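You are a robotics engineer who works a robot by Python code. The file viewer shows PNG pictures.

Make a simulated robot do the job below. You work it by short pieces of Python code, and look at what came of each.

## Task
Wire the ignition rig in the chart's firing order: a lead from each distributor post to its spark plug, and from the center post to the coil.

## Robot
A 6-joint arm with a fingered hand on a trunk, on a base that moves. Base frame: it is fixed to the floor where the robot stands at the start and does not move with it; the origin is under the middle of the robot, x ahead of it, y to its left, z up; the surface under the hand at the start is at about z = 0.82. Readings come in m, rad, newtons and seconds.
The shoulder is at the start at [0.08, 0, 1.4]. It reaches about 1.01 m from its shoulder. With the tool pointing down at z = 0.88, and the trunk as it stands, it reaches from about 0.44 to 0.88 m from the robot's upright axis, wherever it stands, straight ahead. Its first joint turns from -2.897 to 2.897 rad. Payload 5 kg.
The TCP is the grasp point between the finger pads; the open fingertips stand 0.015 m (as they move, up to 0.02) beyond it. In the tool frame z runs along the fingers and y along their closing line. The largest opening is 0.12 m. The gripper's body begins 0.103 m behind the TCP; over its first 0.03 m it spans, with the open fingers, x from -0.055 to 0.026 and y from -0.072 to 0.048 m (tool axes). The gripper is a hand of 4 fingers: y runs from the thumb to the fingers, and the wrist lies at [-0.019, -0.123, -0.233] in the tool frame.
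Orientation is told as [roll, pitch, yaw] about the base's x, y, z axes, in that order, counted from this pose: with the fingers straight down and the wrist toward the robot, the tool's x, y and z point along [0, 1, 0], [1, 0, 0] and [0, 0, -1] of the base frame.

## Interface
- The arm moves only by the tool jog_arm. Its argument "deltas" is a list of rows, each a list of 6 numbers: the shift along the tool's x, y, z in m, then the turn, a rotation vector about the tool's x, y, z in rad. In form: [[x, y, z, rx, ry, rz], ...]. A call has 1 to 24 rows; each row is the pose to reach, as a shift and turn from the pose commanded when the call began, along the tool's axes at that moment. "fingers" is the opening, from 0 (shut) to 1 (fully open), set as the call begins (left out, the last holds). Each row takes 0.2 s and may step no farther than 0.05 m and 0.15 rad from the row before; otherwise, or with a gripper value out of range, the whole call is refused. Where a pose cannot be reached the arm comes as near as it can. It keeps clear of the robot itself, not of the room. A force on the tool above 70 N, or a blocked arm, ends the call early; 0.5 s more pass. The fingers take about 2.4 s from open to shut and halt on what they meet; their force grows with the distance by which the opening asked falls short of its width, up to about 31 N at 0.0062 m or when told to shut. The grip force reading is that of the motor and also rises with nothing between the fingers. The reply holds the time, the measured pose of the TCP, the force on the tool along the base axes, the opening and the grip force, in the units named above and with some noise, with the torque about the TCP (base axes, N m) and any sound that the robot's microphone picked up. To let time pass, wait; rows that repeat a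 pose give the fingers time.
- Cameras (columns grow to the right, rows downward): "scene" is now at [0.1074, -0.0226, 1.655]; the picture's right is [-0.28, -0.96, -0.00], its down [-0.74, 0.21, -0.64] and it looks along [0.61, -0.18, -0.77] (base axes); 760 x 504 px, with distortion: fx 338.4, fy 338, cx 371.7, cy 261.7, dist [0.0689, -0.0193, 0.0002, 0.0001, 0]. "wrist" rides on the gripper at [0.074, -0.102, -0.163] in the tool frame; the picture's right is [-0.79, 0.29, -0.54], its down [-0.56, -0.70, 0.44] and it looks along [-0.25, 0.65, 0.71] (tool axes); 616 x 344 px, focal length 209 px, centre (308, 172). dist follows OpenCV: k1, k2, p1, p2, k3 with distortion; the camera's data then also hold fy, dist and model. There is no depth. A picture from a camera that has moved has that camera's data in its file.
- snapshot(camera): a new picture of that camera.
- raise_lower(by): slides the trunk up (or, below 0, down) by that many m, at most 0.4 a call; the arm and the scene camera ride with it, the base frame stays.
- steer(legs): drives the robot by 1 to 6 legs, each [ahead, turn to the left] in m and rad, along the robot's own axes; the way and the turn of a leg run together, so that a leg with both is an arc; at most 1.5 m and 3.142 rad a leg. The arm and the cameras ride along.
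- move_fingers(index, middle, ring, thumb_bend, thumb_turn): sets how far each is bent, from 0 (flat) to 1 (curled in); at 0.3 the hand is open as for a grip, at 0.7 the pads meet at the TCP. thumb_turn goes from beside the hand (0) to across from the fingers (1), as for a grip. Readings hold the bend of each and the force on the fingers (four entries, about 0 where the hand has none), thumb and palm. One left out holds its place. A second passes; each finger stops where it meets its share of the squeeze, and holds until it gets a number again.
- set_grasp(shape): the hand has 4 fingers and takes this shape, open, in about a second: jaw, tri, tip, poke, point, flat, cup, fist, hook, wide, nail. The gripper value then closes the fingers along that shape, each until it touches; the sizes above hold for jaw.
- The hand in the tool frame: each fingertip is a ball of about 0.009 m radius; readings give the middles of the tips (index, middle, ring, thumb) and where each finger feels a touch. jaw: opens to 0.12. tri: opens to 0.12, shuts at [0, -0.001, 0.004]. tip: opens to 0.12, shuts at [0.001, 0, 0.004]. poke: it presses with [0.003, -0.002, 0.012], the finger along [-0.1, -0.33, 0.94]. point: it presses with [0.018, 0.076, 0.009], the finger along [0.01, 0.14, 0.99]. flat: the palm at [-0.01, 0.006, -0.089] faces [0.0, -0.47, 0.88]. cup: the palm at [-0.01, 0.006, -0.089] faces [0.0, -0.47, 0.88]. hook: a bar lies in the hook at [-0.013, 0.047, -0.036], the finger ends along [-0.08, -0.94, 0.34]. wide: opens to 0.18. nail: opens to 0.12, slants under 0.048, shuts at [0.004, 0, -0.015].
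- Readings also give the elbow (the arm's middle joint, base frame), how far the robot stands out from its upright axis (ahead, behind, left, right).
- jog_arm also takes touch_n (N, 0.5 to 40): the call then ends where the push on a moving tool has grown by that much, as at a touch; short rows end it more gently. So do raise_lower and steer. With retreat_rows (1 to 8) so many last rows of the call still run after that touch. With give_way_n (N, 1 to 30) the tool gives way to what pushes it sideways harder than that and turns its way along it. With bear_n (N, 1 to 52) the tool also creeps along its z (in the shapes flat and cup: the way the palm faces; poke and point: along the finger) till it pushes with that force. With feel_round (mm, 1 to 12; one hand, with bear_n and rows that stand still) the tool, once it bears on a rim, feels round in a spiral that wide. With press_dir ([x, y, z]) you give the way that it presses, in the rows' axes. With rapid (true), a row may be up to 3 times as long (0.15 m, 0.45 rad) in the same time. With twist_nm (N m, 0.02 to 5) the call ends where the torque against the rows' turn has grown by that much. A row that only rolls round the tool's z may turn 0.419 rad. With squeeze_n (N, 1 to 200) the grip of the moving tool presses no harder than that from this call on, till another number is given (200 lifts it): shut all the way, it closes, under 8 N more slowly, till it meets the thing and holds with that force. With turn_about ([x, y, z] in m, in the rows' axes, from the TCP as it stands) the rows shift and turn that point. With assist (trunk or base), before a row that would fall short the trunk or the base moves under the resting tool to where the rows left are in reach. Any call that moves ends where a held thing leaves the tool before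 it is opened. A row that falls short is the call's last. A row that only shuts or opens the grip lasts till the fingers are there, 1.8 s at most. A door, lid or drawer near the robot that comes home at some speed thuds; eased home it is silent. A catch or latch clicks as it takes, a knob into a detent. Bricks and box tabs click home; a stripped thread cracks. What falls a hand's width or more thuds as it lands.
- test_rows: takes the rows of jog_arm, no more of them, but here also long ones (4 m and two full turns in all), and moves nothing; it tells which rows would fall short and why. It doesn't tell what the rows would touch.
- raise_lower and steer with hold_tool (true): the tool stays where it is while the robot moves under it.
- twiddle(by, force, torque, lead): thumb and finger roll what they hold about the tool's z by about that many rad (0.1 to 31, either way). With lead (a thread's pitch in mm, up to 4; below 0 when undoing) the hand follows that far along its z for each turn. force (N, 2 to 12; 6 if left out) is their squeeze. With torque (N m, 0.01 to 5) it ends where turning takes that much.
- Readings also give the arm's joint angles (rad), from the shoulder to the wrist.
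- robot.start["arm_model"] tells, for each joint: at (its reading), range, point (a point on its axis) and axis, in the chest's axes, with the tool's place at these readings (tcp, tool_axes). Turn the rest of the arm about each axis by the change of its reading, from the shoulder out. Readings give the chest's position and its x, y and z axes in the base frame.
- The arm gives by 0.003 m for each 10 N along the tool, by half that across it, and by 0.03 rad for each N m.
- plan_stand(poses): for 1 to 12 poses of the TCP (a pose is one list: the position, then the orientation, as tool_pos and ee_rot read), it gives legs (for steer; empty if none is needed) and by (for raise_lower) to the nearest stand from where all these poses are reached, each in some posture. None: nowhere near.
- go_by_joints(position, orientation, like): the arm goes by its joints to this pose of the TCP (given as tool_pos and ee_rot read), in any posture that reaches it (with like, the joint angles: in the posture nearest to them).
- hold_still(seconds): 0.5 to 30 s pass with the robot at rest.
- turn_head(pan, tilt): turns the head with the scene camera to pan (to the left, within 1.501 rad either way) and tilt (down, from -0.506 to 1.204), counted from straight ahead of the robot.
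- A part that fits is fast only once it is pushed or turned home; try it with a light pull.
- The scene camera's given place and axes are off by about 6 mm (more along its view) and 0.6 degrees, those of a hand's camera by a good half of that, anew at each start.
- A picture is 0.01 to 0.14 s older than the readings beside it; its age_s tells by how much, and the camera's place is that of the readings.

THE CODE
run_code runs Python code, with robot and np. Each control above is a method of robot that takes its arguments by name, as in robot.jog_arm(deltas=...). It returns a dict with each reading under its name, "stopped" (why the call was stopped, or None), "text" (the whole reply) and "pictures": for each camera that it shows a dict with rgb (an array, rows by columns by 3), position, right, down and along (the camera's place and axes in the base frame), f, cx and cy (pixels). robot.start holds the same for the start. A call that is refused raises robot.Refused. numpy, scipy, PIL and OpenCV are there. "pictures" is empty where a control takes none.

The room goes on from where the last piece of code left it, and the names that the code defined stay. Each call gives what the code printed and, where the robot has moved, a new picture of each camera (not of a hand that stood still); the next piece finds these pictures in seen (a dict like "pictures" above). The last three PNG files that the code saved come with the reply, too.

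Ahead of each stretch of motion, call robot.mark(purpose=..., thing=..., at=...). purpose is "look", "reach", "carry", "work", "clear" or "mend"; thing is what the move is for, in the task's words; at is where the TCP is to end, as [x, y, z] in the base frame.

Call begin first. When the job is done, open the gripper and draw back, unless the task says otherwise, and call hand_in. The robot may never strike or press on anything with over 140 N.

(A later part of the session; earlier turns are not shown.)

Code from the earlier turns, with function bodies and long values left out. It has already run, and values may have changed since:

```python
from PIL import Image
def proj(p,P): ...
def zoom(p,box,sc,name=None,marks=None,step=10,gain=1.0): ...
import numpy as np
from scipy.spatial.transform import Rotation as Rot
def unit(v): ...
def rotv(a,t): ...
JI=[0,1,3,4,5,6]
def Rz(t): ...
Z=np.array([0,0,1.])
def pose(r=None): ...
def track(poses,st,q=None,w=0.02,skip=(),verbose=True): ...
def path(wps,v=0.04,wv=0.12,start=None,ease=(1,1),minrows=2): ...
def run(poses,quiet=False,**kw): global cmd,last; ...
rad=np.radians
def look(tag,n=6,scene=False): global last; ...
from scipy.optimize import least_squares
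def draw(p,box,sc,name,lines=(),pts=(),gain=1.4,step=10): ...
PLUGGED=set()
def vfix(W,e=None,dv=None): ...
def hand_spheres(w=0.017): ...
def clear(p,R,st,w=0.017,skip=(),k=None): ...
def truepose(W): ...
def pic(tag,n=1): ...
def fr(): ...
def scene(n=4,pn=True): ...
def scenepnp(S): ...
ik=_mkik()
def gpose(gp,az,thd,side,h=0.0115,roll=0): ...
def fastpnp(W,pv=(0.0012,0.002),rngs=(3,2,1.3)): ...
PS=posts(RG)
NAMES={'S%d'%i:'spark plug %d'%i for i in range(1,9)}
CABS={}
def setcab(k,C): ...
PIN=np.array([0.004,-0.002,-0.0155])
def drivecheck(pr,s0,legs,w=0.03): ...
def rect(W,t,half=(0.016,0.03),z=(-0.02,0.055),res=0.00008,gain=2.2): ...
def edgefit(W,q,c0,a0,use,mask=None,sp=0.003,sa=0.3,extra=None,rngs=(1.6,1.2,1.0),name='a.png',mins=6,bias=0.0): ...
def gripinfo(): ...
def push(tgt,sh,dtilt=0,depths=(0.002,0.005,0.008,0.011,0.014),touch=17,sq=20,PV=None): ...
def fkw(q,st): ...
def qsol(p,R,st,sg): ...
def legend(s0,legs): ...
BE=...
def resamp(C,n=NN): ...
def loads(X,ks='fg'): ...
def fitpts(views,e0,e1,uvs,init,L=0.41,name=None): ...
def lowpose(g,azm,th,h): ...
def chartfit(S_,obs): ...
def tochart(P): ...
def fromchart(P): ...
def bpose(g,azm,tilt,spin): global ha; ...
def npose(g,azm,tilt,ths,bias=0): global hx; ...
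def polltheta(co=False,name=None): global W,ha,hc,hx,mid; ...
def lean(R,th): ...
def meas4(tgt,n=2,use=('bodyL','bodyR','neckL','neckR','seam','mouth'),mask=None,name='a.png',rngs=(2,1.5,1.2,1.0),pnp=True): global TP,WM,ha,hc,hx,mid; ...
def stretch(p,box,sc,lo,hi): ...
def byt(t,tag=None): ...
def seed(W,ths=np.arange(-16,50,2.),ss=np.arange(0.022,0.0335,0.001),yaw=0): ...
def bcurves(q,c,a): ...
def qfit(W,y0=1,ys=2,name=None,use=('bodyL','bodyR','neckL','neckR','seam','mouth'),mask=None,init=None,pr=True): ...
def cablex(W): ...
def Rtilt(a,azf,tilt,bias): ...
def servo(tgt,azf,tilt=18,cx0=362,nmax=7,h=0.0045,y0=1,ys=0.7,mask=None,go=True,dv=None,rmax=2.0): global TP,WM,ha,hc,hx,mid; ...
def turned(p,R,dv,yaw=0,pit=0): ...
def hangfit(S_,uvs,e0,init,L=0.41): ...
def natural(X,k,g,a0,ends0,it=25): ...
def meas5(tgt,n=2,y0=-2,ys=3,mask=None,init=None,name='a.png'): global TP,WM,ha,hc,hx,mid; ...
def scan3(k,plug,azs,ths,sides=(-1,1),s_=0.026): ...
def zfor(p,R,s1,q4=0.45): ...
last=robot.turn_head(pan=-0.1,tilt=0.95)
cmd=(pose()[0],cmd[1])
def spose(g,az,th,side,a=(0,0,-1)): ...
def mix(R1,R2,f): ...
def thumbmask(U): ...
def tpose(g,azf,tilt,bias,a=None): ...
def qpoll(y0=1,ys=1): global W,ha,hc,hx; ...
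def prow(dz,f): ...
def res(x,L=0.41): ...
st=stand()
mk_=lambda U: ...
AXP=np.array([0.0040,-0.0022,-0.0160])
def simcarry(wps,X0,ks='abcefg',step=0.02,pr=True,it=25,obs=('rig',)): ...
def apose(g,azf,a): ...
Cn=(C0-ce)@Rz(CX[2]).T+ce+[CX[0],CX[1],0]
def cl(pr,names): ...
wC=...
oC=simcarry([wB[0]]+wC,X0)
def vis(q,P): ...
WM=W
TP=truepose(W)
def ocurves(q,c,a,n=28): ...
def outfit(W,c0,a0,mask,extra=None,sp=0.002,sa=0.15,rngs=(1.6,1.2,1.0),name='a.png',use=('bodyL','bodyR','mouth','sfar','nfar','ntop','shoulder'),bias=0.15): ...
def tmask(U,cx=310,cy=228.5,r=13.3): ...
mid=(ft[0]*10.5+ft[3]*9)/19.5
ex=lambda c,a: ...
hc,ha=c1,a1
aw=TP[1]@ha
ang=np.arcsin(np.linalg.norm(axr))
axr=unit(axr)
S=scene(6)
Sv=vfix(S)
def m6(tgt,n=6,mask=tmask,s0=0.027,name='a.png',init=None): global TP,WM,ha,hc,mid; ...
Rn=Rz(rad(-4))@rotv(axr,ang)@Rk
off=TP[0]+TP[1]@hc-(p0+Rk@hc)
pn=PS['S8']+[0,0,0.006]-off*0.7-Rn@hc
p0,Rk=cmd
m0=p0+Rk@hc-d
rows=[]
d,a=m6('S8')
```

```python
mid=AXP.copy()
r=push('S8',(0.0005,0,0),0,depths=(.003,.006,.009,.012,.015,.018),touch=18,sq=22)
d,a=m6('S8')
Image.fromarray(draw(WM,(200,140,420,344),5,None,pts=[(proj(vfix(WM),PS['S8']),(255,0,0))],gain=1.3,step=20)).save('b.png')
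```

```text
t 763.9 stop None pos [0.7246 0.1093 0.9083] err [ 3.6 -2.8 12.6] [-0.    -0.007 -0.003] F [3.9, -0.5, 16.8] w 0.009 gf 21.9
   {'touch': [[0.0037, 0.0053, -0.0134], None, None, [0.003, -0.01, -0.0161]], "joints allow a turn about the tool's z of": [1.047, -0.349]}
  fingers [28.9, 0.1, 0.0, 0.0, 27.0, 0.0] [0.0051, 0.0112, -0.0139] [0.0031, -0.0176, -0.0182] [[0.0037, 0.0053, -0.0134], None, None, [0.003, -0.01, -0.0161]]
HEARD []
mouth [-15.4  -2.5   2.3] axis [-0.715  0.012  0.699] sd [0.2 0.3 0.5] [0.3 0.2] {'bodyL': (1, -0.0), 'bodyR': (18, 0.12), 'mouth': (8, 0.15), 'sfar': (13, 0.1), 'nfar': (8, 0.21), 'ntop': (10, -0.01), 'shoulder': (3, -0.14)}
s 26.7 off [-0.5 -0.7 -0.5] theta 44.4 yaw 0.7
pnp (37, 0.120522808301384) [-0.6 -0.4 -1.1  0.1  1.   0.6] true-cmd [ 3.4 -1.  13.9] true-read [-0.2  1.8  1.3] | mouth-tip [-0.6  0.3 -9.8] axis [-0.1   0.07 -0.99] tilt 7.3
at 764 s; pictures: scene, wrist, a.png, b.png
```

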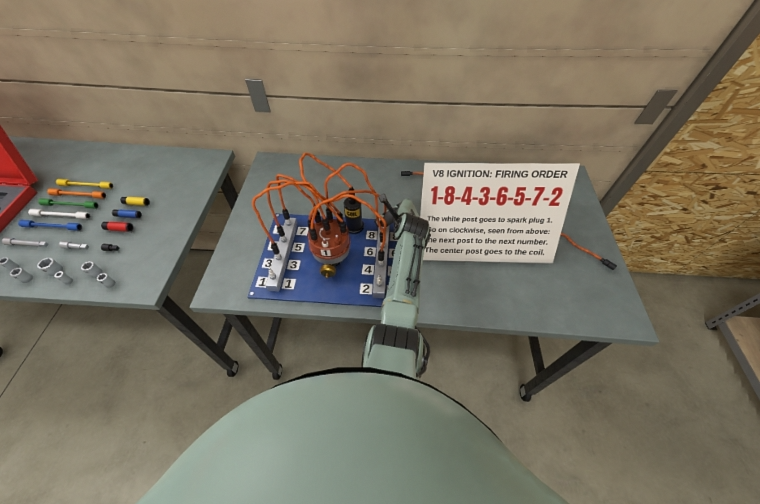

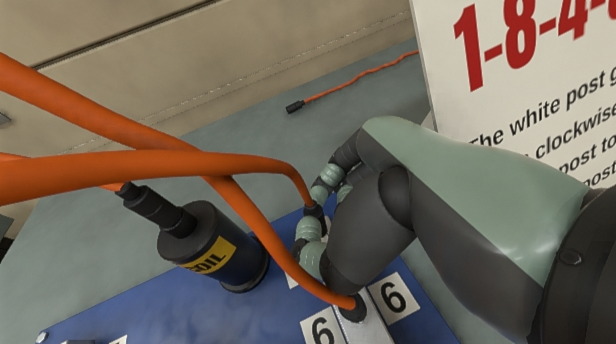

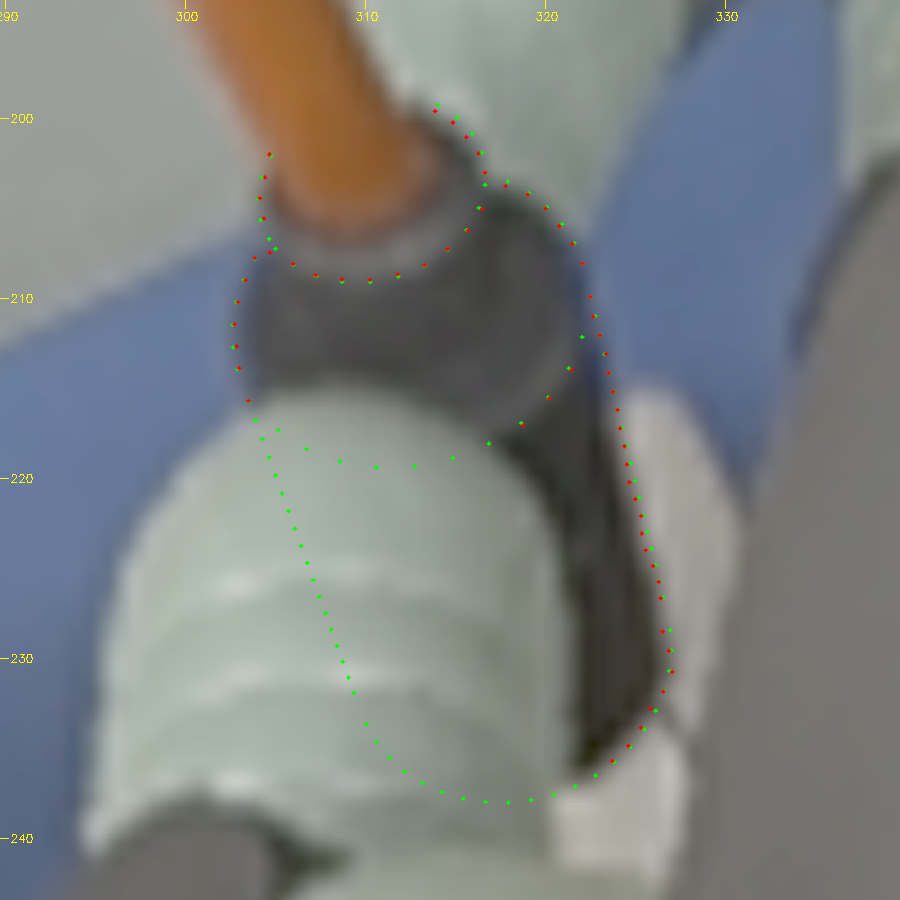

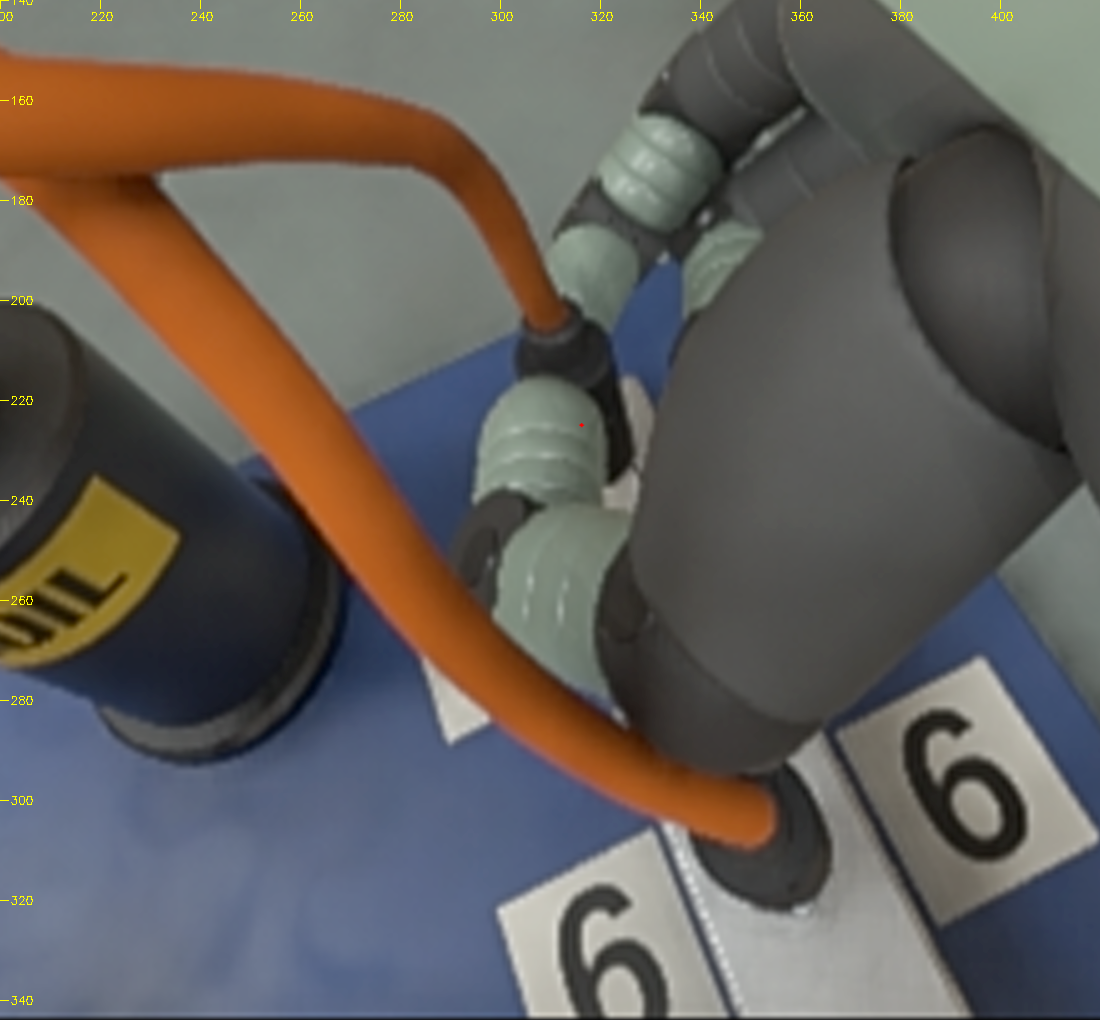

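```python
p0,Rk=cmd;g0=p0+Rk@AXP;dr=unit(a*[1,1,0]);ax=np.cross(Z,dr)
def prow(dz,f):
    Rn=rotv(ax,rad(3.5)*f)@Rk;return (g0+dr*0.0036*f+[0,0,dz]-Rn@AXP,Rn)
rows=[prow(0.005,0.4),prow(0.005,1),prow(0.003,1),prow(0.001,1),prow(-0.001,1),prow(-0.003,1)]
robot.mark(purpose="work",thing="push the boot home on "+NAMES['S8'],at=list(map(float,rows[-1][0])))
r=run(rows,fingers=0,squeeze_n=22);fr();print([l for l in r['text'].split('\n') if 'heard' in l])
d,a=m6('S8')
Image.fromarray(draw(WM,(200,140,420,344),5,None,pts=[(proj(vfix(WM),PS['S8']),(255,0,0))],gain=1.3,step=20)).save('b.png')
```

```text
t 765.3 stop None pos [0.7234 0.1114 0.906 ] err [ 4.6 -2.2 13.2] [ 0.002 -0.004 -0.009] F [3.9, -2.1, 16.7] w 0.0081 gf 22.4
   {'touch': [[0.0026, 0.0066, -0.0128], None, None, [0.0043, -0.0108, -0.0169]], "joints allow a turn about the tool's z of": [1.222, -0.175], 'heard': 'snap'}
  fingers [27.2, 0.1, 0.0, 0.0, 23.7, 0.0] [0.0044, 0.0122, -0.0145] [0.0027, -0.0174, -0.0171] [[0.0026, 0.0066, -0.0128], None, None, [0.0043, -0.0108, -0.0169]]
['heard: snap']
mouth [-16.1  -1.5   2.4] axis [-0.729  0.037  0.683] sd [0.3 0.4 0.5] [0.3 0.2] {'bodyL': (1, -0.1), 'bodyR': (18, 0.14), 'mouth': (9, 0.12), 'sfar': (13, 0.06), 'nfar': (8, 0.29), 'ntop': (10, 0.05), 'shoulder': (4, -0.05)}
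s 26.7 off [-0.2 -1.  -0.2] theta 43.1 yaw 2.1
pnp (28, 0.10039610610657129) [-0.9 -1.1 -0.9  0.  -0.7 -0.1] true-cmd [ 4.4 -1.4 14.7] true-read [-0.2  0.8  1.4] | mouth-tip [ -0.8   0.3 -12.9] axis [-0.05  0.01 -1.  ] tilt 3.0
at 765 s; pictures: scene, wrist, a.png, b.png
```

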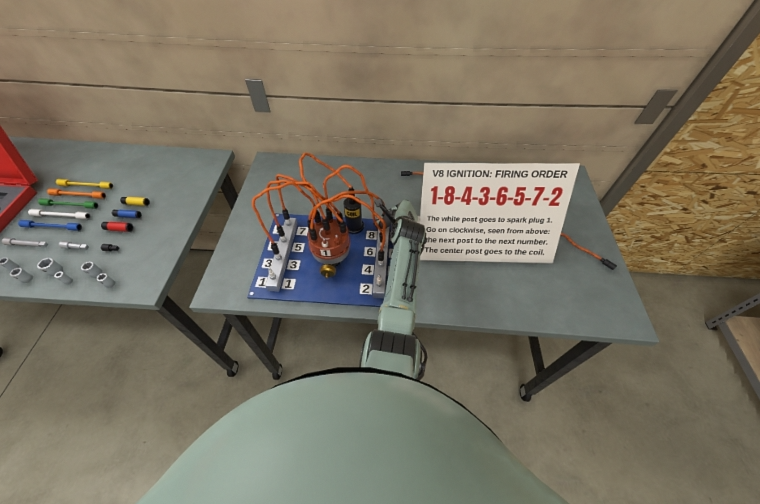

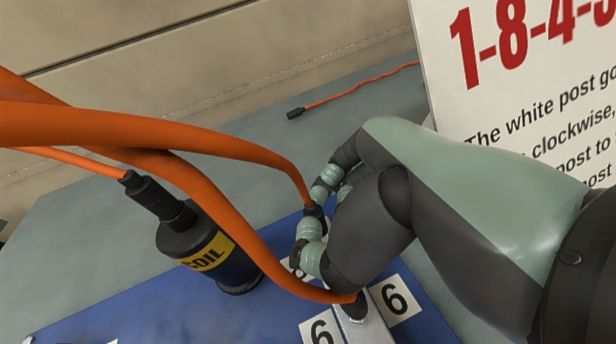

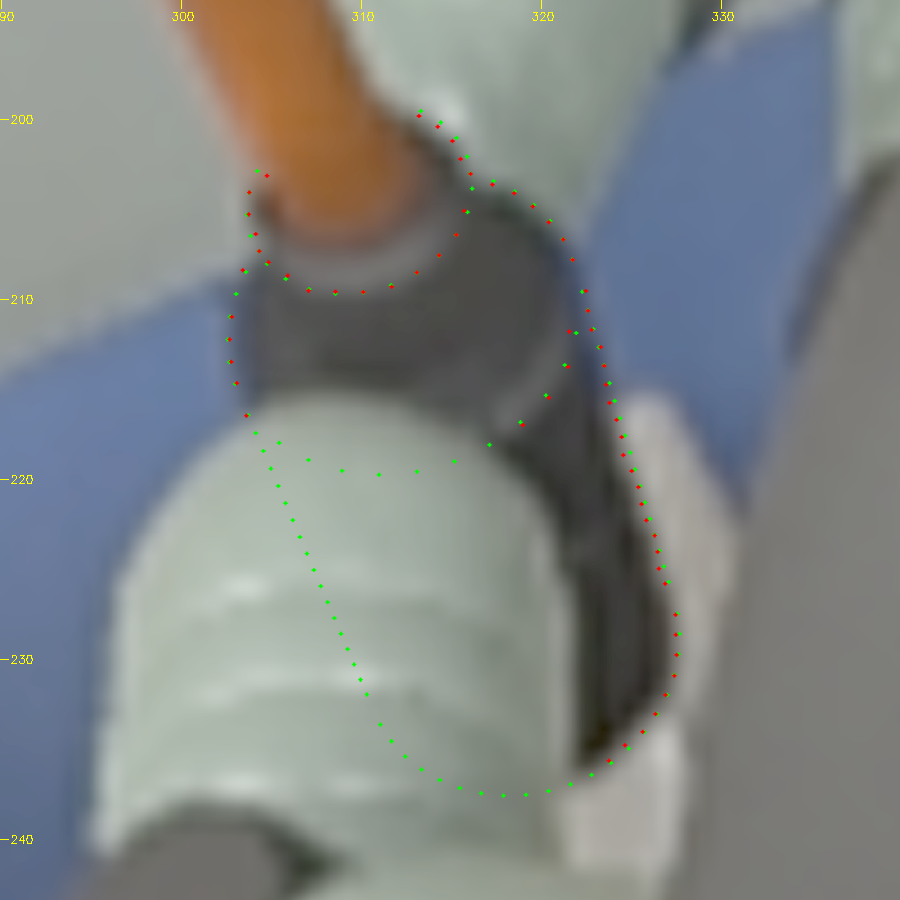

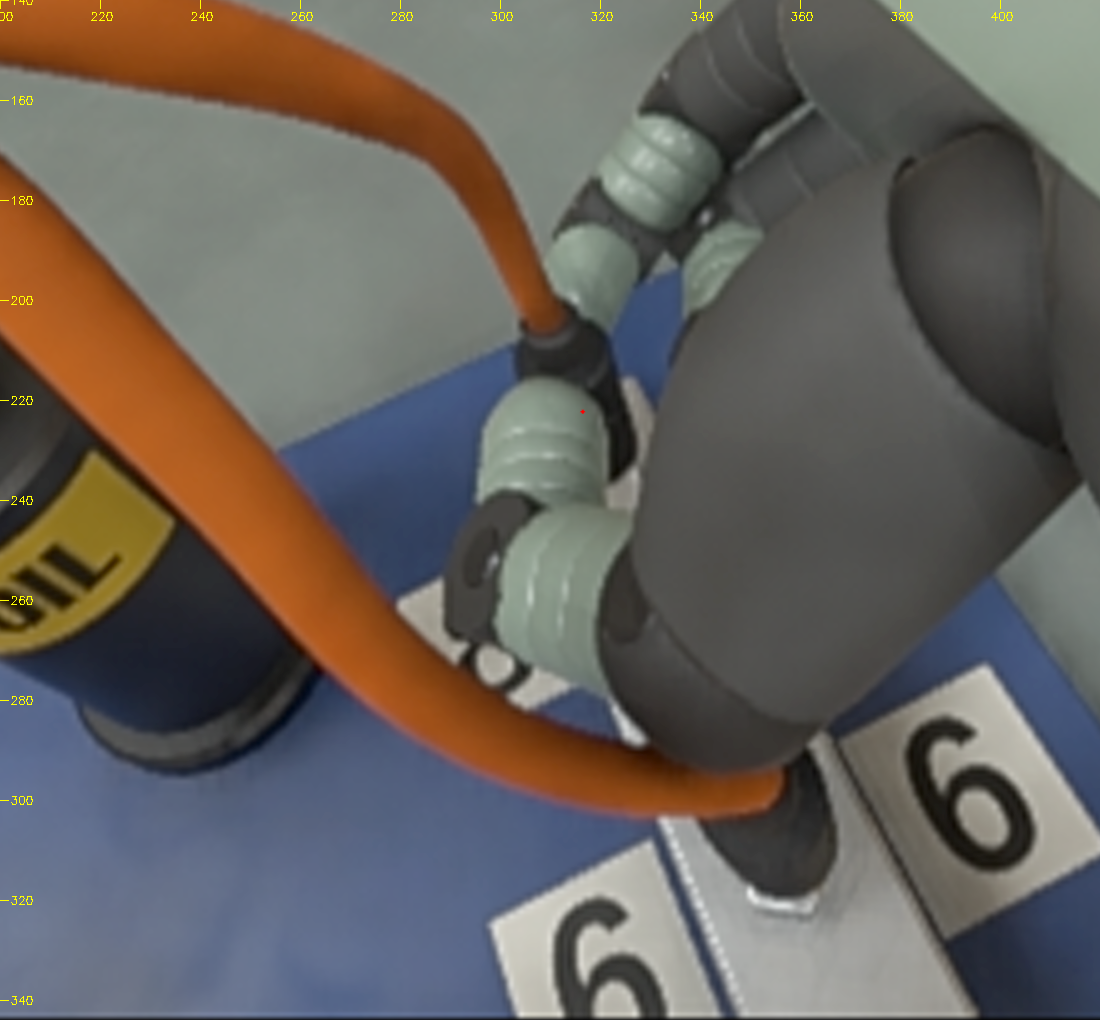

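```python
PLUGGED.add('S8')
wE=[wC[-1],((0.716,0.106,0.915),53,(0,0,-1))];Xg=simcarry(wE,oC[-1],pr=False)[-1];setcab('g',resamp(Xg['g'],59))
CABN=tuple('cab_'+k for k in 'abcdefg')
p0,Rk=cmd;off=np.array([0.0035,-0.0017,0.012]);pu=p0+off;fh=unit(Rk[:,2]*[1,1,0]);rh=np.cross(fh,Z);print(fh,rh,pu+Rk@AXP)
Sp,Nn_=hand_spheres(0.017)
def rr(b,r_,u): return -fh*b+rh*r_+Z*u
for wp in ([(rr(0.004,0.001,0.022),2,0),(rr(0.018,0.008,0.055),8,0),(rr(0.04,0.02,0.10),12,0),(rr(0.09,0.03,0.17),10,0)],
           [(rr(0.008,0.002,0.018),4,0),(rr(0.022,0.008,0.045),10,0),(rr(0.045,0.015,0.09),16,0),(rr(0.10,0.03,0.16),10,0)],
           [(rr(0.010,0.002,0.016),5,0),(rr(0.025,0.006,0.035),12,0),(rr(0.05,0.015,0.07),16,0),(rr(0.11,0.02,0.14),10,0)],
           [(rr(0.010,0.002,0.016),4,4),(rr(0.025,0.006,0.04),10,10),(rr(0.05,0.015,0.08),14,14),(rr(0.11,0.02,0.15),10,10)]):
    rows=path([turned(pu,Rk,*w_) for w_ in wp],v=0.018,start=(pu,Rk))
    print([np.round(np.array(cl(pr,('chart','cab_b','cab_g','cab_f')))*1000).astype(int).tolist() for pr in rows[:10]])
```

```text
[ 0.5359  0.8443 -0.    ] [ 0.8443 -0.5359  0.    ] [0.7163 0.1058 0.919 ]
[[3, -2, 6, 25], [1, -3, 1, 33], [-2, -3, 2, 48], [-4, -2, 7, 68], [-2, 1, 17, 76], [-2, 5, 28, 81], [0, 10, 42, 85], [2, 19, 55, 90], [-1, 29, 70, 95], [9, 41, 85, 102]]
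[[1, -1, 6, 27], [-5, -1, 2, 38], [-10, 0, 6, 55], [-11, 3, 14, 73], [-6, 5, 24, 76], [-4, 8, 35, 78], [-1, 15, 48, 80], [2, 24, 61, 84], [1, 35, 75, 90], [11, 48, 89, 98]]
[[0, -1, 6, 28], [-7, -1, 4, 40], [-13, 3, 12, 60], [-12, 6, 23, 73], [-12, 12, 35, 76], [-8, 20, 48, 79], [-5, 29, 61, 81], [-5, 39, 76, 86], [8, 51, 90, 91], [21, 62, 105, 98]]
[[1, -1, 7, 27], [-5, -1, 4, 37], [-5, -1, 9, 50], [-4, 1, 18, 62], [-3, 5, 28, 73], [-1, 10, 39, 76], [5, 17, 52, 79], [-1, 27, 65, 82], [4, 38, 79, 87], [15, 49, 93, 93]]
at 765 s; pictures: none, as the robot has not moved
```

```python
cH,aH=BE['Hl'];gp=cH-aH*0.0245;azH=np.arctan2(aH[1],aH[0])
for th in (-25,-15,-5,5,12,20):
    res_=[]
    for roll in (0,8,-8):
      pr=gpose(gp,azH,th,-1,h=0.0105,roll=rad(roll))
      for sy in (-0.1,0.0,0.06,0.12,0.2,0.28,0.36):
        for hd in (0.2,0,-0.2,-0.4):
            sx=0.32
            for zc in np.arange(1.56,1.39,-0.01):
                s1=(sx,sy,hd,zc);kk=[u for u in ik(*pr,s1,True) if u[0][3]>=0.45]
                if kk:
                    c_=clear(*pr,s1,0.03,skip=('table','board'),k=kk);hard=min(x[0] for x in c_ if not x[1].startswith('cab'));soft=min(x[0] for x in c_ if x[1].startswith('cab'))
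                    res_.append((round(min(hard,soft+0.012),4),hard,soft,roll,sy,hd,round(zc,2),np.round(kk[0][0][JI],2).tolist(),c_[0][1:]));break
    res_.sort(reverse=True);print('th',th)
    for x in res_[:2]: print('  ',x)
    for x in [x for x in res_ if x[3]==0][:1]: print('  r0',x)
```

```text
th -25
   (0.0506, 0.0506, 0.0413, 8, 0.12, -0.4, np.float64(1.56), [-0.41, 0.57, 0.53, -0.56, -0.6, 0.14], ('cab_b', 'fore'))
   (0.0479, 0.0685, 0.0359, 8, 0.2, -0.4, np.float64(1.56), [-0.27, 0.61, 0.46, -0.47, -0.51, -0.05], ('cab_b', 'fore'))
  r0 (0.028, 0.0296, 0.016, 0, 0.06, 0, np.float64(1.56), [-0.07, 0.44, 0.72, -0.66, -0.56, 0.29], ('cab_b', 'fore'))
th -15
   (0.0525, 0.0525, 0.0486, 8, 0.2, -0.2, np.float64(1.56), [0.03, 0.63, 0.45, -0.09, -0.53, -0.35], ('cab_b', 'fore'))
   (0.0499, 0.0565, 0.0379, 8, 0.2, 0.2, np.float64(1.55), [0.48, 0.64, 0.47, -0.03, -0.55, -0.45], ('cab_b', 'fore'))
  r0 (0.0309, 0.0438, 0.0189, 0, 0.28, -0.2, np.float64(1.55), [0.19, 0.62, 0.46, 0.23, -0.4, -0.74], ('cab_b', 'fore'))
th -5
   (0.0351, 0.0384, 0.0231, 8, 0.28, -0.2, np.float64(1.51), [0.22, 0.7, 0.49, 0.26, -0.73, -0.7], ('cab_b', 'fore'))
   (0.0333, 0.0346, 0.0213, 8, 0.28, -0.4, np.float64(1.51), [-0.01, 0.69, 0.52, 0.24, -0.73, -0.65], ('cab_b', 'fore'))
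  r0 (0.0194, 0.0194, 0.0184, 0, 0.28, -0.2, np.float64(1.53), [0.25, 0.65, 0.48, 0.47, -0.57, -0.89], ('cab_b', 'fore'))
th 5
   (0.0177, 0.0177, 0.0106, 8, 0.28, 0.2, np.float64(1.46), [0.72, 0.79, 0.46, 0.43, -0.91, -0.78], ('cab_b', 'fore'))
   (0.0149, 0.0149, 0.0106, 8, 0.28, 0, np.float64(1.47), [0.5, 0.76, 0.5, 0.43, -0.91, -0.75], ('cab_b', 'fore'))
  r0 (0.0024, 0.0039, -0.0096, 0, 0.36, -0.4, np.float64(1.45), [0.19, 0.78, 0.47, 0.61, -0.86, -0.96], ('cab_b', 'fore'))
th 12
   (0.0072, 0.0072, 0.1087, 8, 0.06, 0, np.float64(1.55), [0.18, 0.63, 0.47, 0.47, -0.69, -0.49], ('chart', 'fore'))
   (0.0056, 0.0056, 0.1118, 8, 0.06, -0.2, np.float64(1.55), [-0.04, 0.62, 0.49, 0.45, -0.69, -0.45], ('chart', 'fore'))
  r0 (-0.0144, -0.0144, 0.0971, 0, 0.06, 0.2, np.float64(1.56), [0.43, 0.58, 0.48, 0.68, -0.57, -0.74], ('chart', 'fore'))
th 20
   (-0.0009, -0.0009, 0.1304, 8, 0.0, 0.2, np.float64(1.54), [0.35, 0.63, 0.46, 0.62, -0.72, -0.5], ('chart', 'fore'))
   (-0.0027, -0.0027, 0.1455, 8, 0.0, -0.4, np.float64(1.54), [-0.33, 0.63, 0.47, 0.58, -0.68, -0.39], ('chart', 'fore'))
  r0 (-0.0227, -0.0227, 0.157, 0, -0.1, 0.2, np.float64(1.56), [0.18, 0.56, 0.47, 0.74, -0.48, -0.51], ('chart', 'fore'))
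at 765 s; pictures: none, as the robot has not moved
```

```python
Sp,Nn_=hand_spheres(0.016);g00=pu+Rk@PIN
def mkw(x):
    X=x.reshape(3,6);return [(g00+X[i,:3]*0.01-(Rot.from_rotvec(X[i,3:]*0.1).as_matrix()@Rk)@PIN,Rot.from_rotvec(X[i,3:]*0.1).as_matrix()@Rk) for i in range(3)]
x0=np.array([np.r_[rr(0.006,0.001,0.022)*100,0,0,0],np.r_[rr(0.025,0.004,0.065)*100,0,0,0],np.r_[rr(0.08,0.01,0.15)*100,0,0,0]]).ravel()
def res(x):
    W_=[(pu,Rk)]+mkw(x);r=[]
    for i in range(3):
        for f in (0.25,0.5,0.75,1):
            pr=mix(W_[i],W_[i+1],f) if False else (W_[i][0]*(1-f)+W_[i+1][0]*f,Rot.from_rotvec(Rot.from_matrix(W_[i+1][1]@W_[i][1].T).as_rotvec()*f).as_matrix()@W_[i][1])
            c_=cl(pr,('chart','cab_b','cab_g','cab_f','rig'));t_=(i+f)
            r+=[max(0,0.004+0.003*t_-c_[0])*3000,max(0,0.002-c_[1])*500,max(0,0.003-c_[2])*600,max(0,0.01-c_[3])*300,max(0,0.001-c_[4])*1000]
    return np.r_[r,(x-x0)*np.tile([0.6,0.6,1.5,0.7,0.7,0.7],3)]
o=least_squares(res,x0,max_nfev=30);print(np.round(o.x.reshape(3,6),2))
rowsR=path(mkw(o.x),v=0.02,wv=0.09,start=(pu,Rk),ease=(1,0))
print([np.round(np.array(cl(pr,('chart','cab_b','cab_g','cab_f','rig')))*1000).astype(int).tolist() for pr in rowsR]);kR=track(rowsR,st,w=0.016);retW=mkw(o.x)
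for th in (-10,-5,0,5):
  for roll in (-1.5,2,4):
    res_=[];pr=gpose(gp,azH,th,-1,h=0.0105,roll=rad(roll))
    for sy in (0.08,0.12,0.16,0.2,0.24,0.28):
        for hd in (0.175,0):
            for zc in np.arange(1.56,1.39,-0.01):
                s1=(0.32,sy,hd,zc);kk=[u for u in ik(*pr,s1,True) if u[0][3]>=0.48]
                if kk:
                    c_=clear(*pr,s1,0.03,skip=('table','board'),k=kk);hard=min(x[0] for x in c_ if not x[1].startswith('cab'));soft=min(x[0] for x in c_ if x[1].startswith('cab'))
                    res_.append((round(min(hard,soft+0.012),4),hard,soft,sy,hd,float(round(zc,2)),np.round(kk[0][0][JI],2).tolist()));break
    res_.sort(reverse=True);print(th,roll,res_[0])
```

```text
[[-0.23  0.39  3.22 -0.64  2.78  0.76]
 [-0.18 -3.09  6.72 -2.93  2.46 -0.15]
 [-4.2  -7.42 15.14 -0.43 -0.48  0.11]]
[[4, -1, 9, 25, -2], [5, 0, 6, 30, -1], [5, 1, 4, 37, 0], [7, -2, 1, 47, 1], [9, 2, 0, 57, 14], [11, 1, -1, 59, 26], [11, 0, 6, 62, 38], [11, 1, 18, 72, 52], [9, 5, 31, 84, 70], [2, 8, 45, 84, 88], [9, 14, 60, 83, 105], [24, 24, 74, 82, 119], [37, 34, 85, 82, 131], [49, 43, 95, 83, 142]]
rows 14 joint margin 0.69 (13, 1) max dq 0.11 end q [ 0.4   0.42  0.    1.58  0.32 -1.1   0.68] 
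 clear [(-0.0019, 'rig', 'ttip', 0), (-0.0015, 'cab_b', 'cam', 3), (-0.001, 'cab_g', 'ttip', 5), (0.0016, 'chart', 'index', 9), (0.0248, 'cab_f', 'wrist', 0), (0.0751, 'board', 'curl', 0)]
-10 -1.5 (0.0241, 0.0241, 0.0151, 0.24, 0, 1.55, [0.38, 0.58, 0.54, 0.36, -0.46, -0.79])
-10 2 (0.0312, 0.0344, 0.0192, 0.24, 0.175, 1.54, [0.57, 0.62, 0.51, 0.28, -0.53, -0.74])
-10 4 (0.0352, 0.0352, 0.0298, 0.2, 0.175, 1.55, [0.5, 0.6, 0.53, 0.17, -0.54, -0.59])
-5 -1.5 (0.0129, 0.0129, 0.0064, 0.24, 0.175, 1.53, [0.61, 0.6, 0.57, 0.47, -0.58, -0.87])
-5 2 (0.0237, 0.0237, 0.0202, 0.24, 0.175, 1.53, [0.6, 0.64, 0.5, 0.39, -0.6, -0.8])
-5 4 (0.0272, 0.0272, 0.0203, 0.24, 0, 1.53, [0.4, 0.63, 0.54, 0.32, -0.65, -0.72])
0 -1.5 (0.0072, 0.0072, 0.0007, 0.28, 0.175, 1.5, [0.7, 0.68, 0.51, 0.59, -0.7, -0.97])
0 2 (0.0154, 0.0154, 0.004, 0.28, 0, 1.5, [0.49, 0.67, 0.54, 0.48, -0.75, -0.86])
0 4 (0.0218, 0.0218, 0.0099, 0.28, 0.175, 1.49, [0.68, 0.72, 0.49, 0.45, -0.77, -0.85])
5 -1.5 (-0.0029, -0.0029, -0.0062, 0.28, 0.175, 1.48, [0.73, 0.69, 0.54, 0.63, -0.8, -0.96])
5 2 (0.0015, 0.0015, -0.0069, 0.28, 0.175, 1.47, [0.71, 0.71, 0.56, 0.54, -0.87, -0.86])
5 4 (0.0069, 0.0069, 0.0043, 0.28, 0.175, 1.47, [0.71, 0.74, 0.51, 0.51, -0.87, -0.84])
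at 765 s; pictures: none, as the robot has not moved
```

```python
x0=np.array([np.r_[rr(0.004,0.0,0.028)*100,-0.8,1.6,0.3],np.r_[rr(0.028,0.012,0.068)*100,-2.4,2.6,0.2],np.r_[rr(0.075,0.0,0.16)*100,-3.2,3.0,0]]).ravel()
def res(x):
    rows=path(mkw(x),v=0.02,wv=0.2,start=(pu,Rk),ease=(0,0),minrows=16);r=[]
    for i,pr in enumerate(rows[:16]):
        c_=cl(pr,('chart','cab_b','cab_g','cab_f','rig'));t_=i/5
        r+=[max(0,0.004+0.004*t_-c_[0])*2500,max(0,0.002-c_[1])*500,max(0,0.003-c_[2])*700,max(0,0.01-c_[3])*300,max(0,0.0-c_[4])*1000]
    return np.r_[r,(x-x0)*np.tile([0.8,0.8,1.5,1,1,1],3)]
o=least_squares(res,x0,max_nfev=20,diff_step=None);print(np.round(o.x.reshape(3,6),2));retW=mkw(o.x)
rowsR=path(retW,v=0.02,wv=0.09,start=(pu,Rk),ease=(1,0))
print([np.round(np.array(cl(pr,('chart','cab_b','cab_g','cab_f','rig')))*1000).astype(int).tolist() for pr in rowsR]);kR=track(rowsR,st,w=0.016)
for sy in (0.147,0.18):
 for th in (-15,-10,-5,0):
  o_=[]
  for roll in (-1.5,2,4):
    pr=gpose(gp,azH,th,-1,h=0.0105,roll=rad(roll))
    for zc in np.arange(1.56,1.39,-0.005):
        s1=(0.319,sy,0.175,zc);kk=[u for u in ik(*pr,s1,True) if u[0][3]>=0.48]
        if kk:
            c_=clear(*pr,s1,0.03,skip=('table','board'),k=kk);hard=min(x[0] for x in c_ if not x[1].startswith('cab'));soft=min(x[0] for x in c_ if x[1].startswith('cab'))
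            o_.append((roll,hard,soft,float(round(zc,3)),round(float(kk[0][0][3]),2)));break
  print(sy,th,o_)
```

```text
[[-0.48 -0.07  2.56 -0.67  2.58  0.53]
 [-0.42 -2.93  7.01 -2.43  3.29  0.11]
 [-3.23 -4.94 15.91 -3.32  3.06 -0.08]]
[[4, -1, 9, 25, -2], [3, 0, 7, 30, -1], [3, 0, 5, 37, 0], [6, -1, 2, 47, 2], [7, 1, 2, 61, 18], [7, 1, 8, 73, 37], [11, 1, 18, 84, 55], [15, 2, 28, 85, 74], [12, 1, 39, 84, 93], [16, 3, 50, 83, 111], [27, 9, 61, 82, 129], [41, 19, 72, 83, 145]]
rows 12 joint margin 0.52 (11, 5) max dq 0.12 end q [ 0.24  0.63  0.    1.46 -0.09 -1.48  0.75] 
 clear [(-0.0022, 'rig', 'ttip', 0), (-0.0006, 'cab_b', 'thumb', 0), (0.0015, 'cab_g', 'ttip', 4), (0.0032, 'chart', 'palm', 1), (0.0249, 'cab_f', 'wrist', 0), (0.0746, 'board', 'curl', 0)]
0.147 -15 [(-1.5, 0.0241, 0.0071, 1.56, 0.69), (2, 0.032, 0.019, 1.56, 0.65), (4, 0.0361, 0.0271, 1.56, 0.61)]
0.147 -10 [(-1.5, 0.0118, 0.0187, 1.56, 0.66), (2, 0.0216, 0.0312, 1.56, 0.61), (4, 0.0264, 0.0382, 1.56, 0.58)]
0.147 -5 [(-1.5, 0.0017, 0.0328, 1.56, 0.61), (2, 0.0129, 0.0448, 1.56, 0.55), (4, 0.0192, 0.0528, 1.56, 0.51)]
0.147 0 [(-1.5, -0.0037, 0.0505, 1.56, 0.52), (2, 0.0042, 0.0539, 1.555, 0.52), (4, 0.0077, 0.0532, 1.55, 0.53)]
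0.18 -15 [(-1.5, 0.0297, 0.0069, 1.56, 0.62), (2, 0.0377, 0.0209, 1.56, 0.57), (4, 0.0434, 0.0305, 1.56, 0.53)]
0.18 -10 [(-1.5, 0.0176, 0.0205, 1.56, 0.58), (2, 0.0277, 0.0352, 1.56, 0.52), (4, 0.033, 0.0348, 1.555, 0.53)]
0.18 -5 [(-1.5, 0.0081, 0.0381, 1.56, 0.5), (2, 0.0189, 0.0429, 1.555, 0.49), (4, 0.0232, 0.0423, 1.55, 0.5)]
0.18 0 [(-1.5, -0.0009, 0.0405, 1.55, 0.5), (2, 0.0083, 0.0444, 1.545, 0.5), (4, 0.0116, 0.044, 1.54, 0.51)]
at 765 s; pictures: none, as the robot has not moved
```

```python
sF=tuple(legend((st[0],st[1],st[2],1.56),[(0.44,0)]));print(sF)
prP=gpose(gp,azH,-8,-1,h=0.0105,roll=rad(2.5));qP=qsol(*prP,sF,-1);print(np.round(qP,2),clear(*prP,sF,0.03,skip=('table','board'))[:4])
sN=(st[0],st[1],st[2],1.56)
for q2,q4,q6 in [(0.45,1.6,-1.2),(0.55,1.6,-1.4),(0.6,1.5,-1.3),(0.5,1.7,-1.5),(0.55,1.7,-1.6),(0.45,1.8,-1.6),(0.6,1.6,-1.6)]:
    q=np.array([0.42,q2,0,q4,0.05,q6,-0.3]);pr=fkw(q,sN);print(q2,q4,q6,np.round(pr[1][:,2],2),end=' ');drivecheck(pr,sN,[(0.44,0)])
```

```text
(np.float64(0.31947239123793786), np.float64(0.14644877683928983), np.float64(0.17509508095261905), np.float64(1.56))
[ 0.42  0.55  0.    0.59  0.15 -0.53 -0.49] [(0.0188, 'chart', 'fore'), (0.0375, 'cab_b', 'fore'), (0.0733, 'door', 'index'), (0.0737, 'cab_g', 'fore')]
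0.45 1.6 -1.2 [ 0.19 -0.18 -0.97] drive end [0.319 0.146 0.175 1.56 ] tcp [1.078 0.01  1.127] [(0.036, 'door', 'index'), (0.0389, 'chart', 'ttip'), (0.0494, 'cab_b', 'fore'), (0.0606, 'cab_f', 'fore')]
0.55 1.6 -1.4 [ 0.09 -0.16 -0.98] drive end [0.319 0.146 0.175 1.56 ] tcp [1.077 0.011 1.166] [(0.0328, 'door', 'index'), (0.0583, 'cab_b', 'fore'), (0.0803, 'chart', 'ttip'), (0.0858, 'cab_f', 'fore')]
0.6 1.5 -1.3 [ 0.14 -0.17 -0.98] drive end [0.319 0.146 0.175 1.56 ] tcp [1.11  0.002 1.171] [(0.0018, 'door', 'index'), (0.0683, 'cab_b', 'fore'), (0.0859, 'chart', 'ttip'), (0.1001, 'cab_f', 'fore')]
0.5 1.7 -1.5 [ 0.04 -0.15 -0.99] drive end [0.319 0.146 0.175 1.56 ] tcp [1.042 0.019 1.162] [(0.0517, 'cab_b', 'fore'), (0.0656, 'door', 'index'), (0.0734, 'cab_f', 'fore'), (0.0804, 'chart', 'itip')]
0.55 1.7 -1.6 [-0.   -0.14 -0.99] drive end [0.319 0.146 0.175 1.56 ] tcp [1.038 0.02  1.183] [(0.0583, 'cab_b', 'fore'), (0.0674, 'door', 'index'), (0.0858, 'cab_f', 'fore'), (0.0956, 'cab_g', 'fore')]
0.45 1.8 -1.6 [-0.   -0.14 -0.99] drive end [0.319 0.146 0.175 1.56 ] tcp [1.005 0.028 1.16 ] [(0.0494, 'cab_b', 'fore'), (0.0606, 'cab_f', 'fore'), (0.0774, 'chart', 'ttip'), (0.0822, 'cab_g', 'fore')]
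0.6 1.6 -1.6 [-0.05 -0.13 -0.99] drive end [0.319 0.146 0.175 1.56 ] tcp [1.051 0.017 1.175] [(0.0529, 'door', 'index'), (0.0683, 'cab_b', 'fore'), (0.0928, 'chart', 'itip'), (0.1001, 'cab_f', 'fore')]
at 765 s; pictures: none, as the robot has not moved
```

```python
qD=np.array([0.42,0.55,0,1.7,0.05,-1.6,-0.3]);prD=fkw(qD,st)
qR=kR['qs'][-1];qm=(qR+qD)/2+np.array([0,0.04,0,0.03,0,0,0])
rows=path(retW+[fkw(qm,st),prD],v=0.022,wv=0.115,start=(pu,Rk));k=track(rows,st,w=0.016)
print([np.round(np.array(cl(pr,('chart','cab_b','cab_g','cab_f','rig')))*1000).astype(int).tolist() for pr in rows])
print([np.round(p+R@PIN,3).tolist() for p,R in rows[::3]])
```

```text
rows 20 joint margin 0.41 (19, 5) max dq 0.15 end q [ 0.42  0.55  0.    1.7   0.05 -1.6  -0.3 ] 
 clear [(-0.0022, 'cab_b', 'thumb', 7), (-0.0016, 'rig', 'ttip', 0), (0.0014, 'cab_g', 'ttip', 3), (0.0033, 'chart', 'palm', 1), (0.0255, 'cab_f', 'wrist', 0), (0.0756, 'board', 'curl', 0)]
[[4, -1, 8, 25, -2], [3, 0, 6, 32, -1], [5, 0, 3, 43, -1], [7, 1, 1, 59, 15], [7, 2, 8, 72, 36], [12, 1, 19, 84, 57], [16, 1, 29, 84, 78], [16, -2, 40, 82, 98], [23, 1, 52, 80, 118], [36, 13, 66, 81, 138], [49, 30, 83, 87, 156], [60, 51, 103, 98, 174], [70, 70, 122, 110, 188], [79, 88, 139, 122, 200], [86, 105, 155, 133, 208], [92, 119, 168, 142, 214], [99, 132, 179, 152, 219], [106, 139, 185, 160, 218], [110, 142, 188, 165, 217], [112, 143, 189, 167, 216]]
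[[0.716, 0.106, 0.921], [0.712, 0.1, 0.956], [0.709, 0.071, 1.011], [0.687, 0.059, 1.071], [0.67, 0.025, 1.116], [0.646, -0.014, 1.124], [0.608, -0.047, 1.102]]
at 765 s; pictures: none, as the robot has not moved
```

```python
robot.mark(purpose="clear",thing="lead boot on "+NAMES['S8'],at=list(map(float,prD[0])))
run([(pu,Rk)]*3,fingers=0.135,quiet=True);r=run(rows)
W=pic('doneS8',4);print(fastpnp(W));S=scene(8);scenepnp(S);Sv=vfix(S)
Image.fromarray(np.hstack([rect(W,PS[k],z=(-0.05,0.05)) for k in('S4','S6','S8')])).save('a.png')
Image.fromarray(draw(S,(240,130,440,310),5.5,None,lines=[(proj(Sv,resamp(Cn,200)),(0,255,0))],gain=1.2)).save('b.png')
```

```text
t 770.8 stop None pos [ 0.6039 -0.0567  1.0842] err [-1.1 -0.2  1.8] [-0.002 -0.002 -0.006] F [0.6, 0.2, -0.3] w 0.0166 gf 0.0
   {"joints allow a turn about the tool's z of": [1.745, -1.92]}
(156, 0.1102601278824373)
at 771 s; pictures: scene, wrist, a.png, b.png
```

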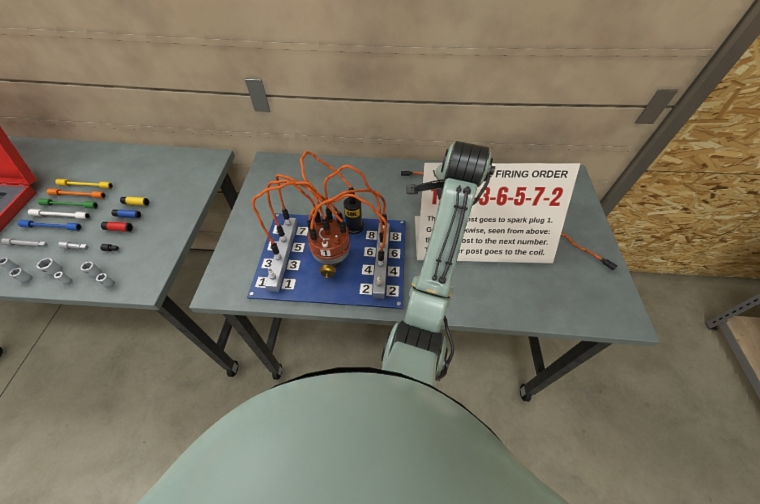

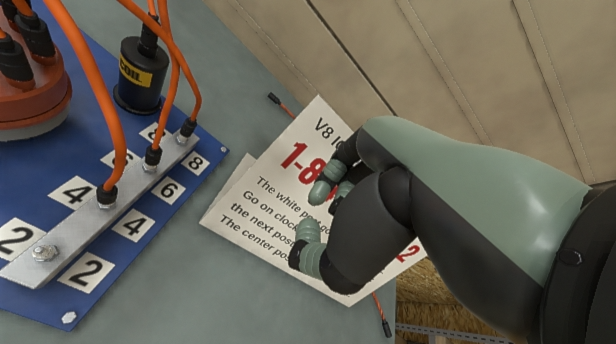

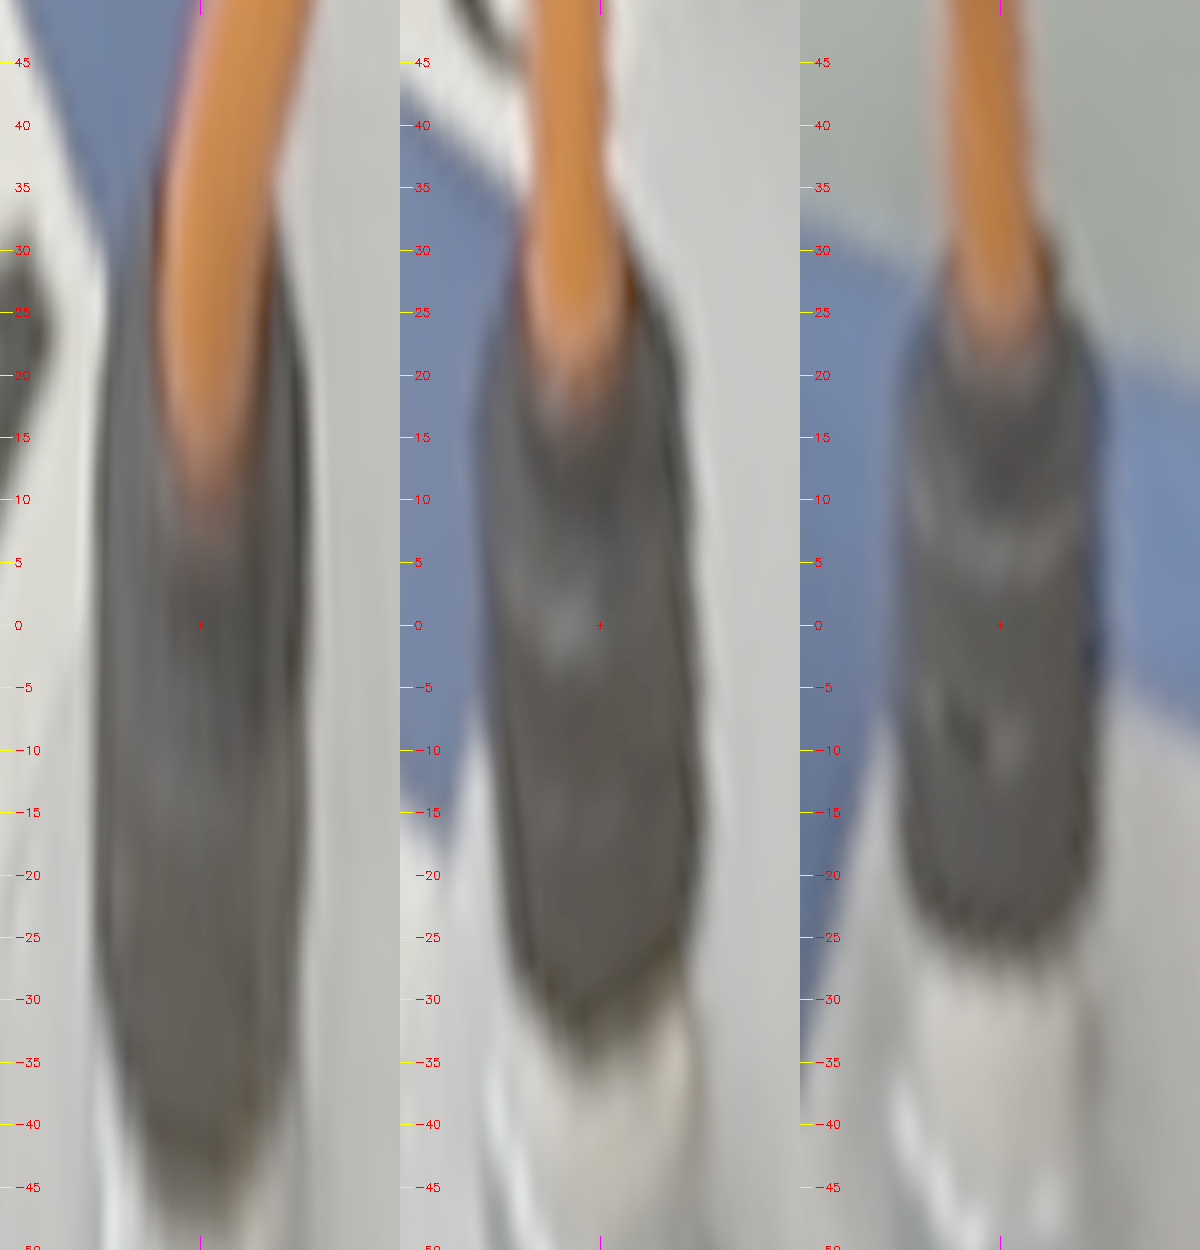

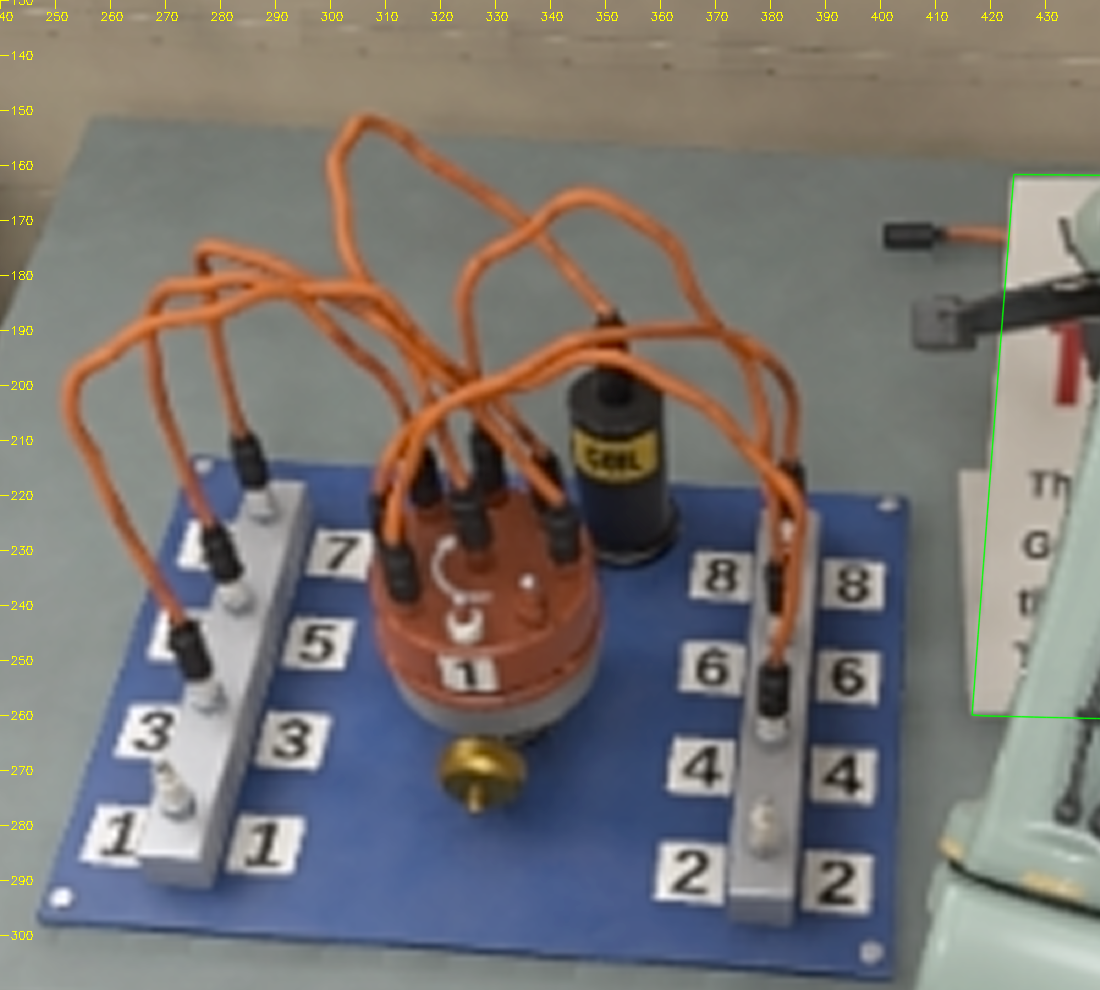

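```python
W=look('seatchk',10);fastpnp(W);Wv=vfix(W);ims=[]
for k_ in ('S4','S6','S8'):
    t_=PS[k_]
    c_,a_=edgefit(W,Wv,t_+[0,0,-0.016],np.array([0,0,-1.]),('bodyL','bodyR','mouth','shoulder','ntop'),sp=0.004,sa=0.05,extra=lambda c,a:list(((c+a*(t_[2]-c[2])/a[2])-t_)[:2]/0.0005),name='t.png')
    print(k_,np.round((c_-t_)*1000,1));ims.append(np.array(Image.open('t.png'))[::2,::2])
Image.fromarray(np.hstack(ims)).save('a.png')
zoom(W,(0,0,260,260),4,'b.png');pass
```

```text
mouth [576.1 105.9 891.1] axis [ 0.019  0.023 -1.   ] sd [0.3 0.2 1.3] [0.2 0.3] {'bodyL': (18, -0.01), 'bodyR': (18, -0.01), 'mouth': (11, -0.0), 'shoulder': (8, 0.16), 'ntop': (4, -0.07)}
S4 [  0.2   0.1 -16.3]
mouth [646.4 106.1 891.1] axis [ 0.035 -0.03  -0.999] sd [0.5 0.2 1.2] [0.3 0.4] {'bodyL': (18, -0.01), 'bodyR': (18, 0.03), 'mouth': (11, 0.02), 'shoulder': (9, -0.15), 'ntop': (2, 0.51)}
S6 [  0.4   0.2 -16.2]
mouth [717.1 106.4 891.4] axis [ 0.029  0.012 -1.   ] sd [0.8 0.3 1.4] [0.4 0.4] {'bodyL': (18, 0.11), 'bodyR': (18, 0.14), 'mouth': (11, 0.02), 'shoulder': (9, -0.11), 'ntop': (6, 0.08)}
S8 [  1.    0.4 -15.9]
at 771 s; pictures: t.png, a.png, b.png
```

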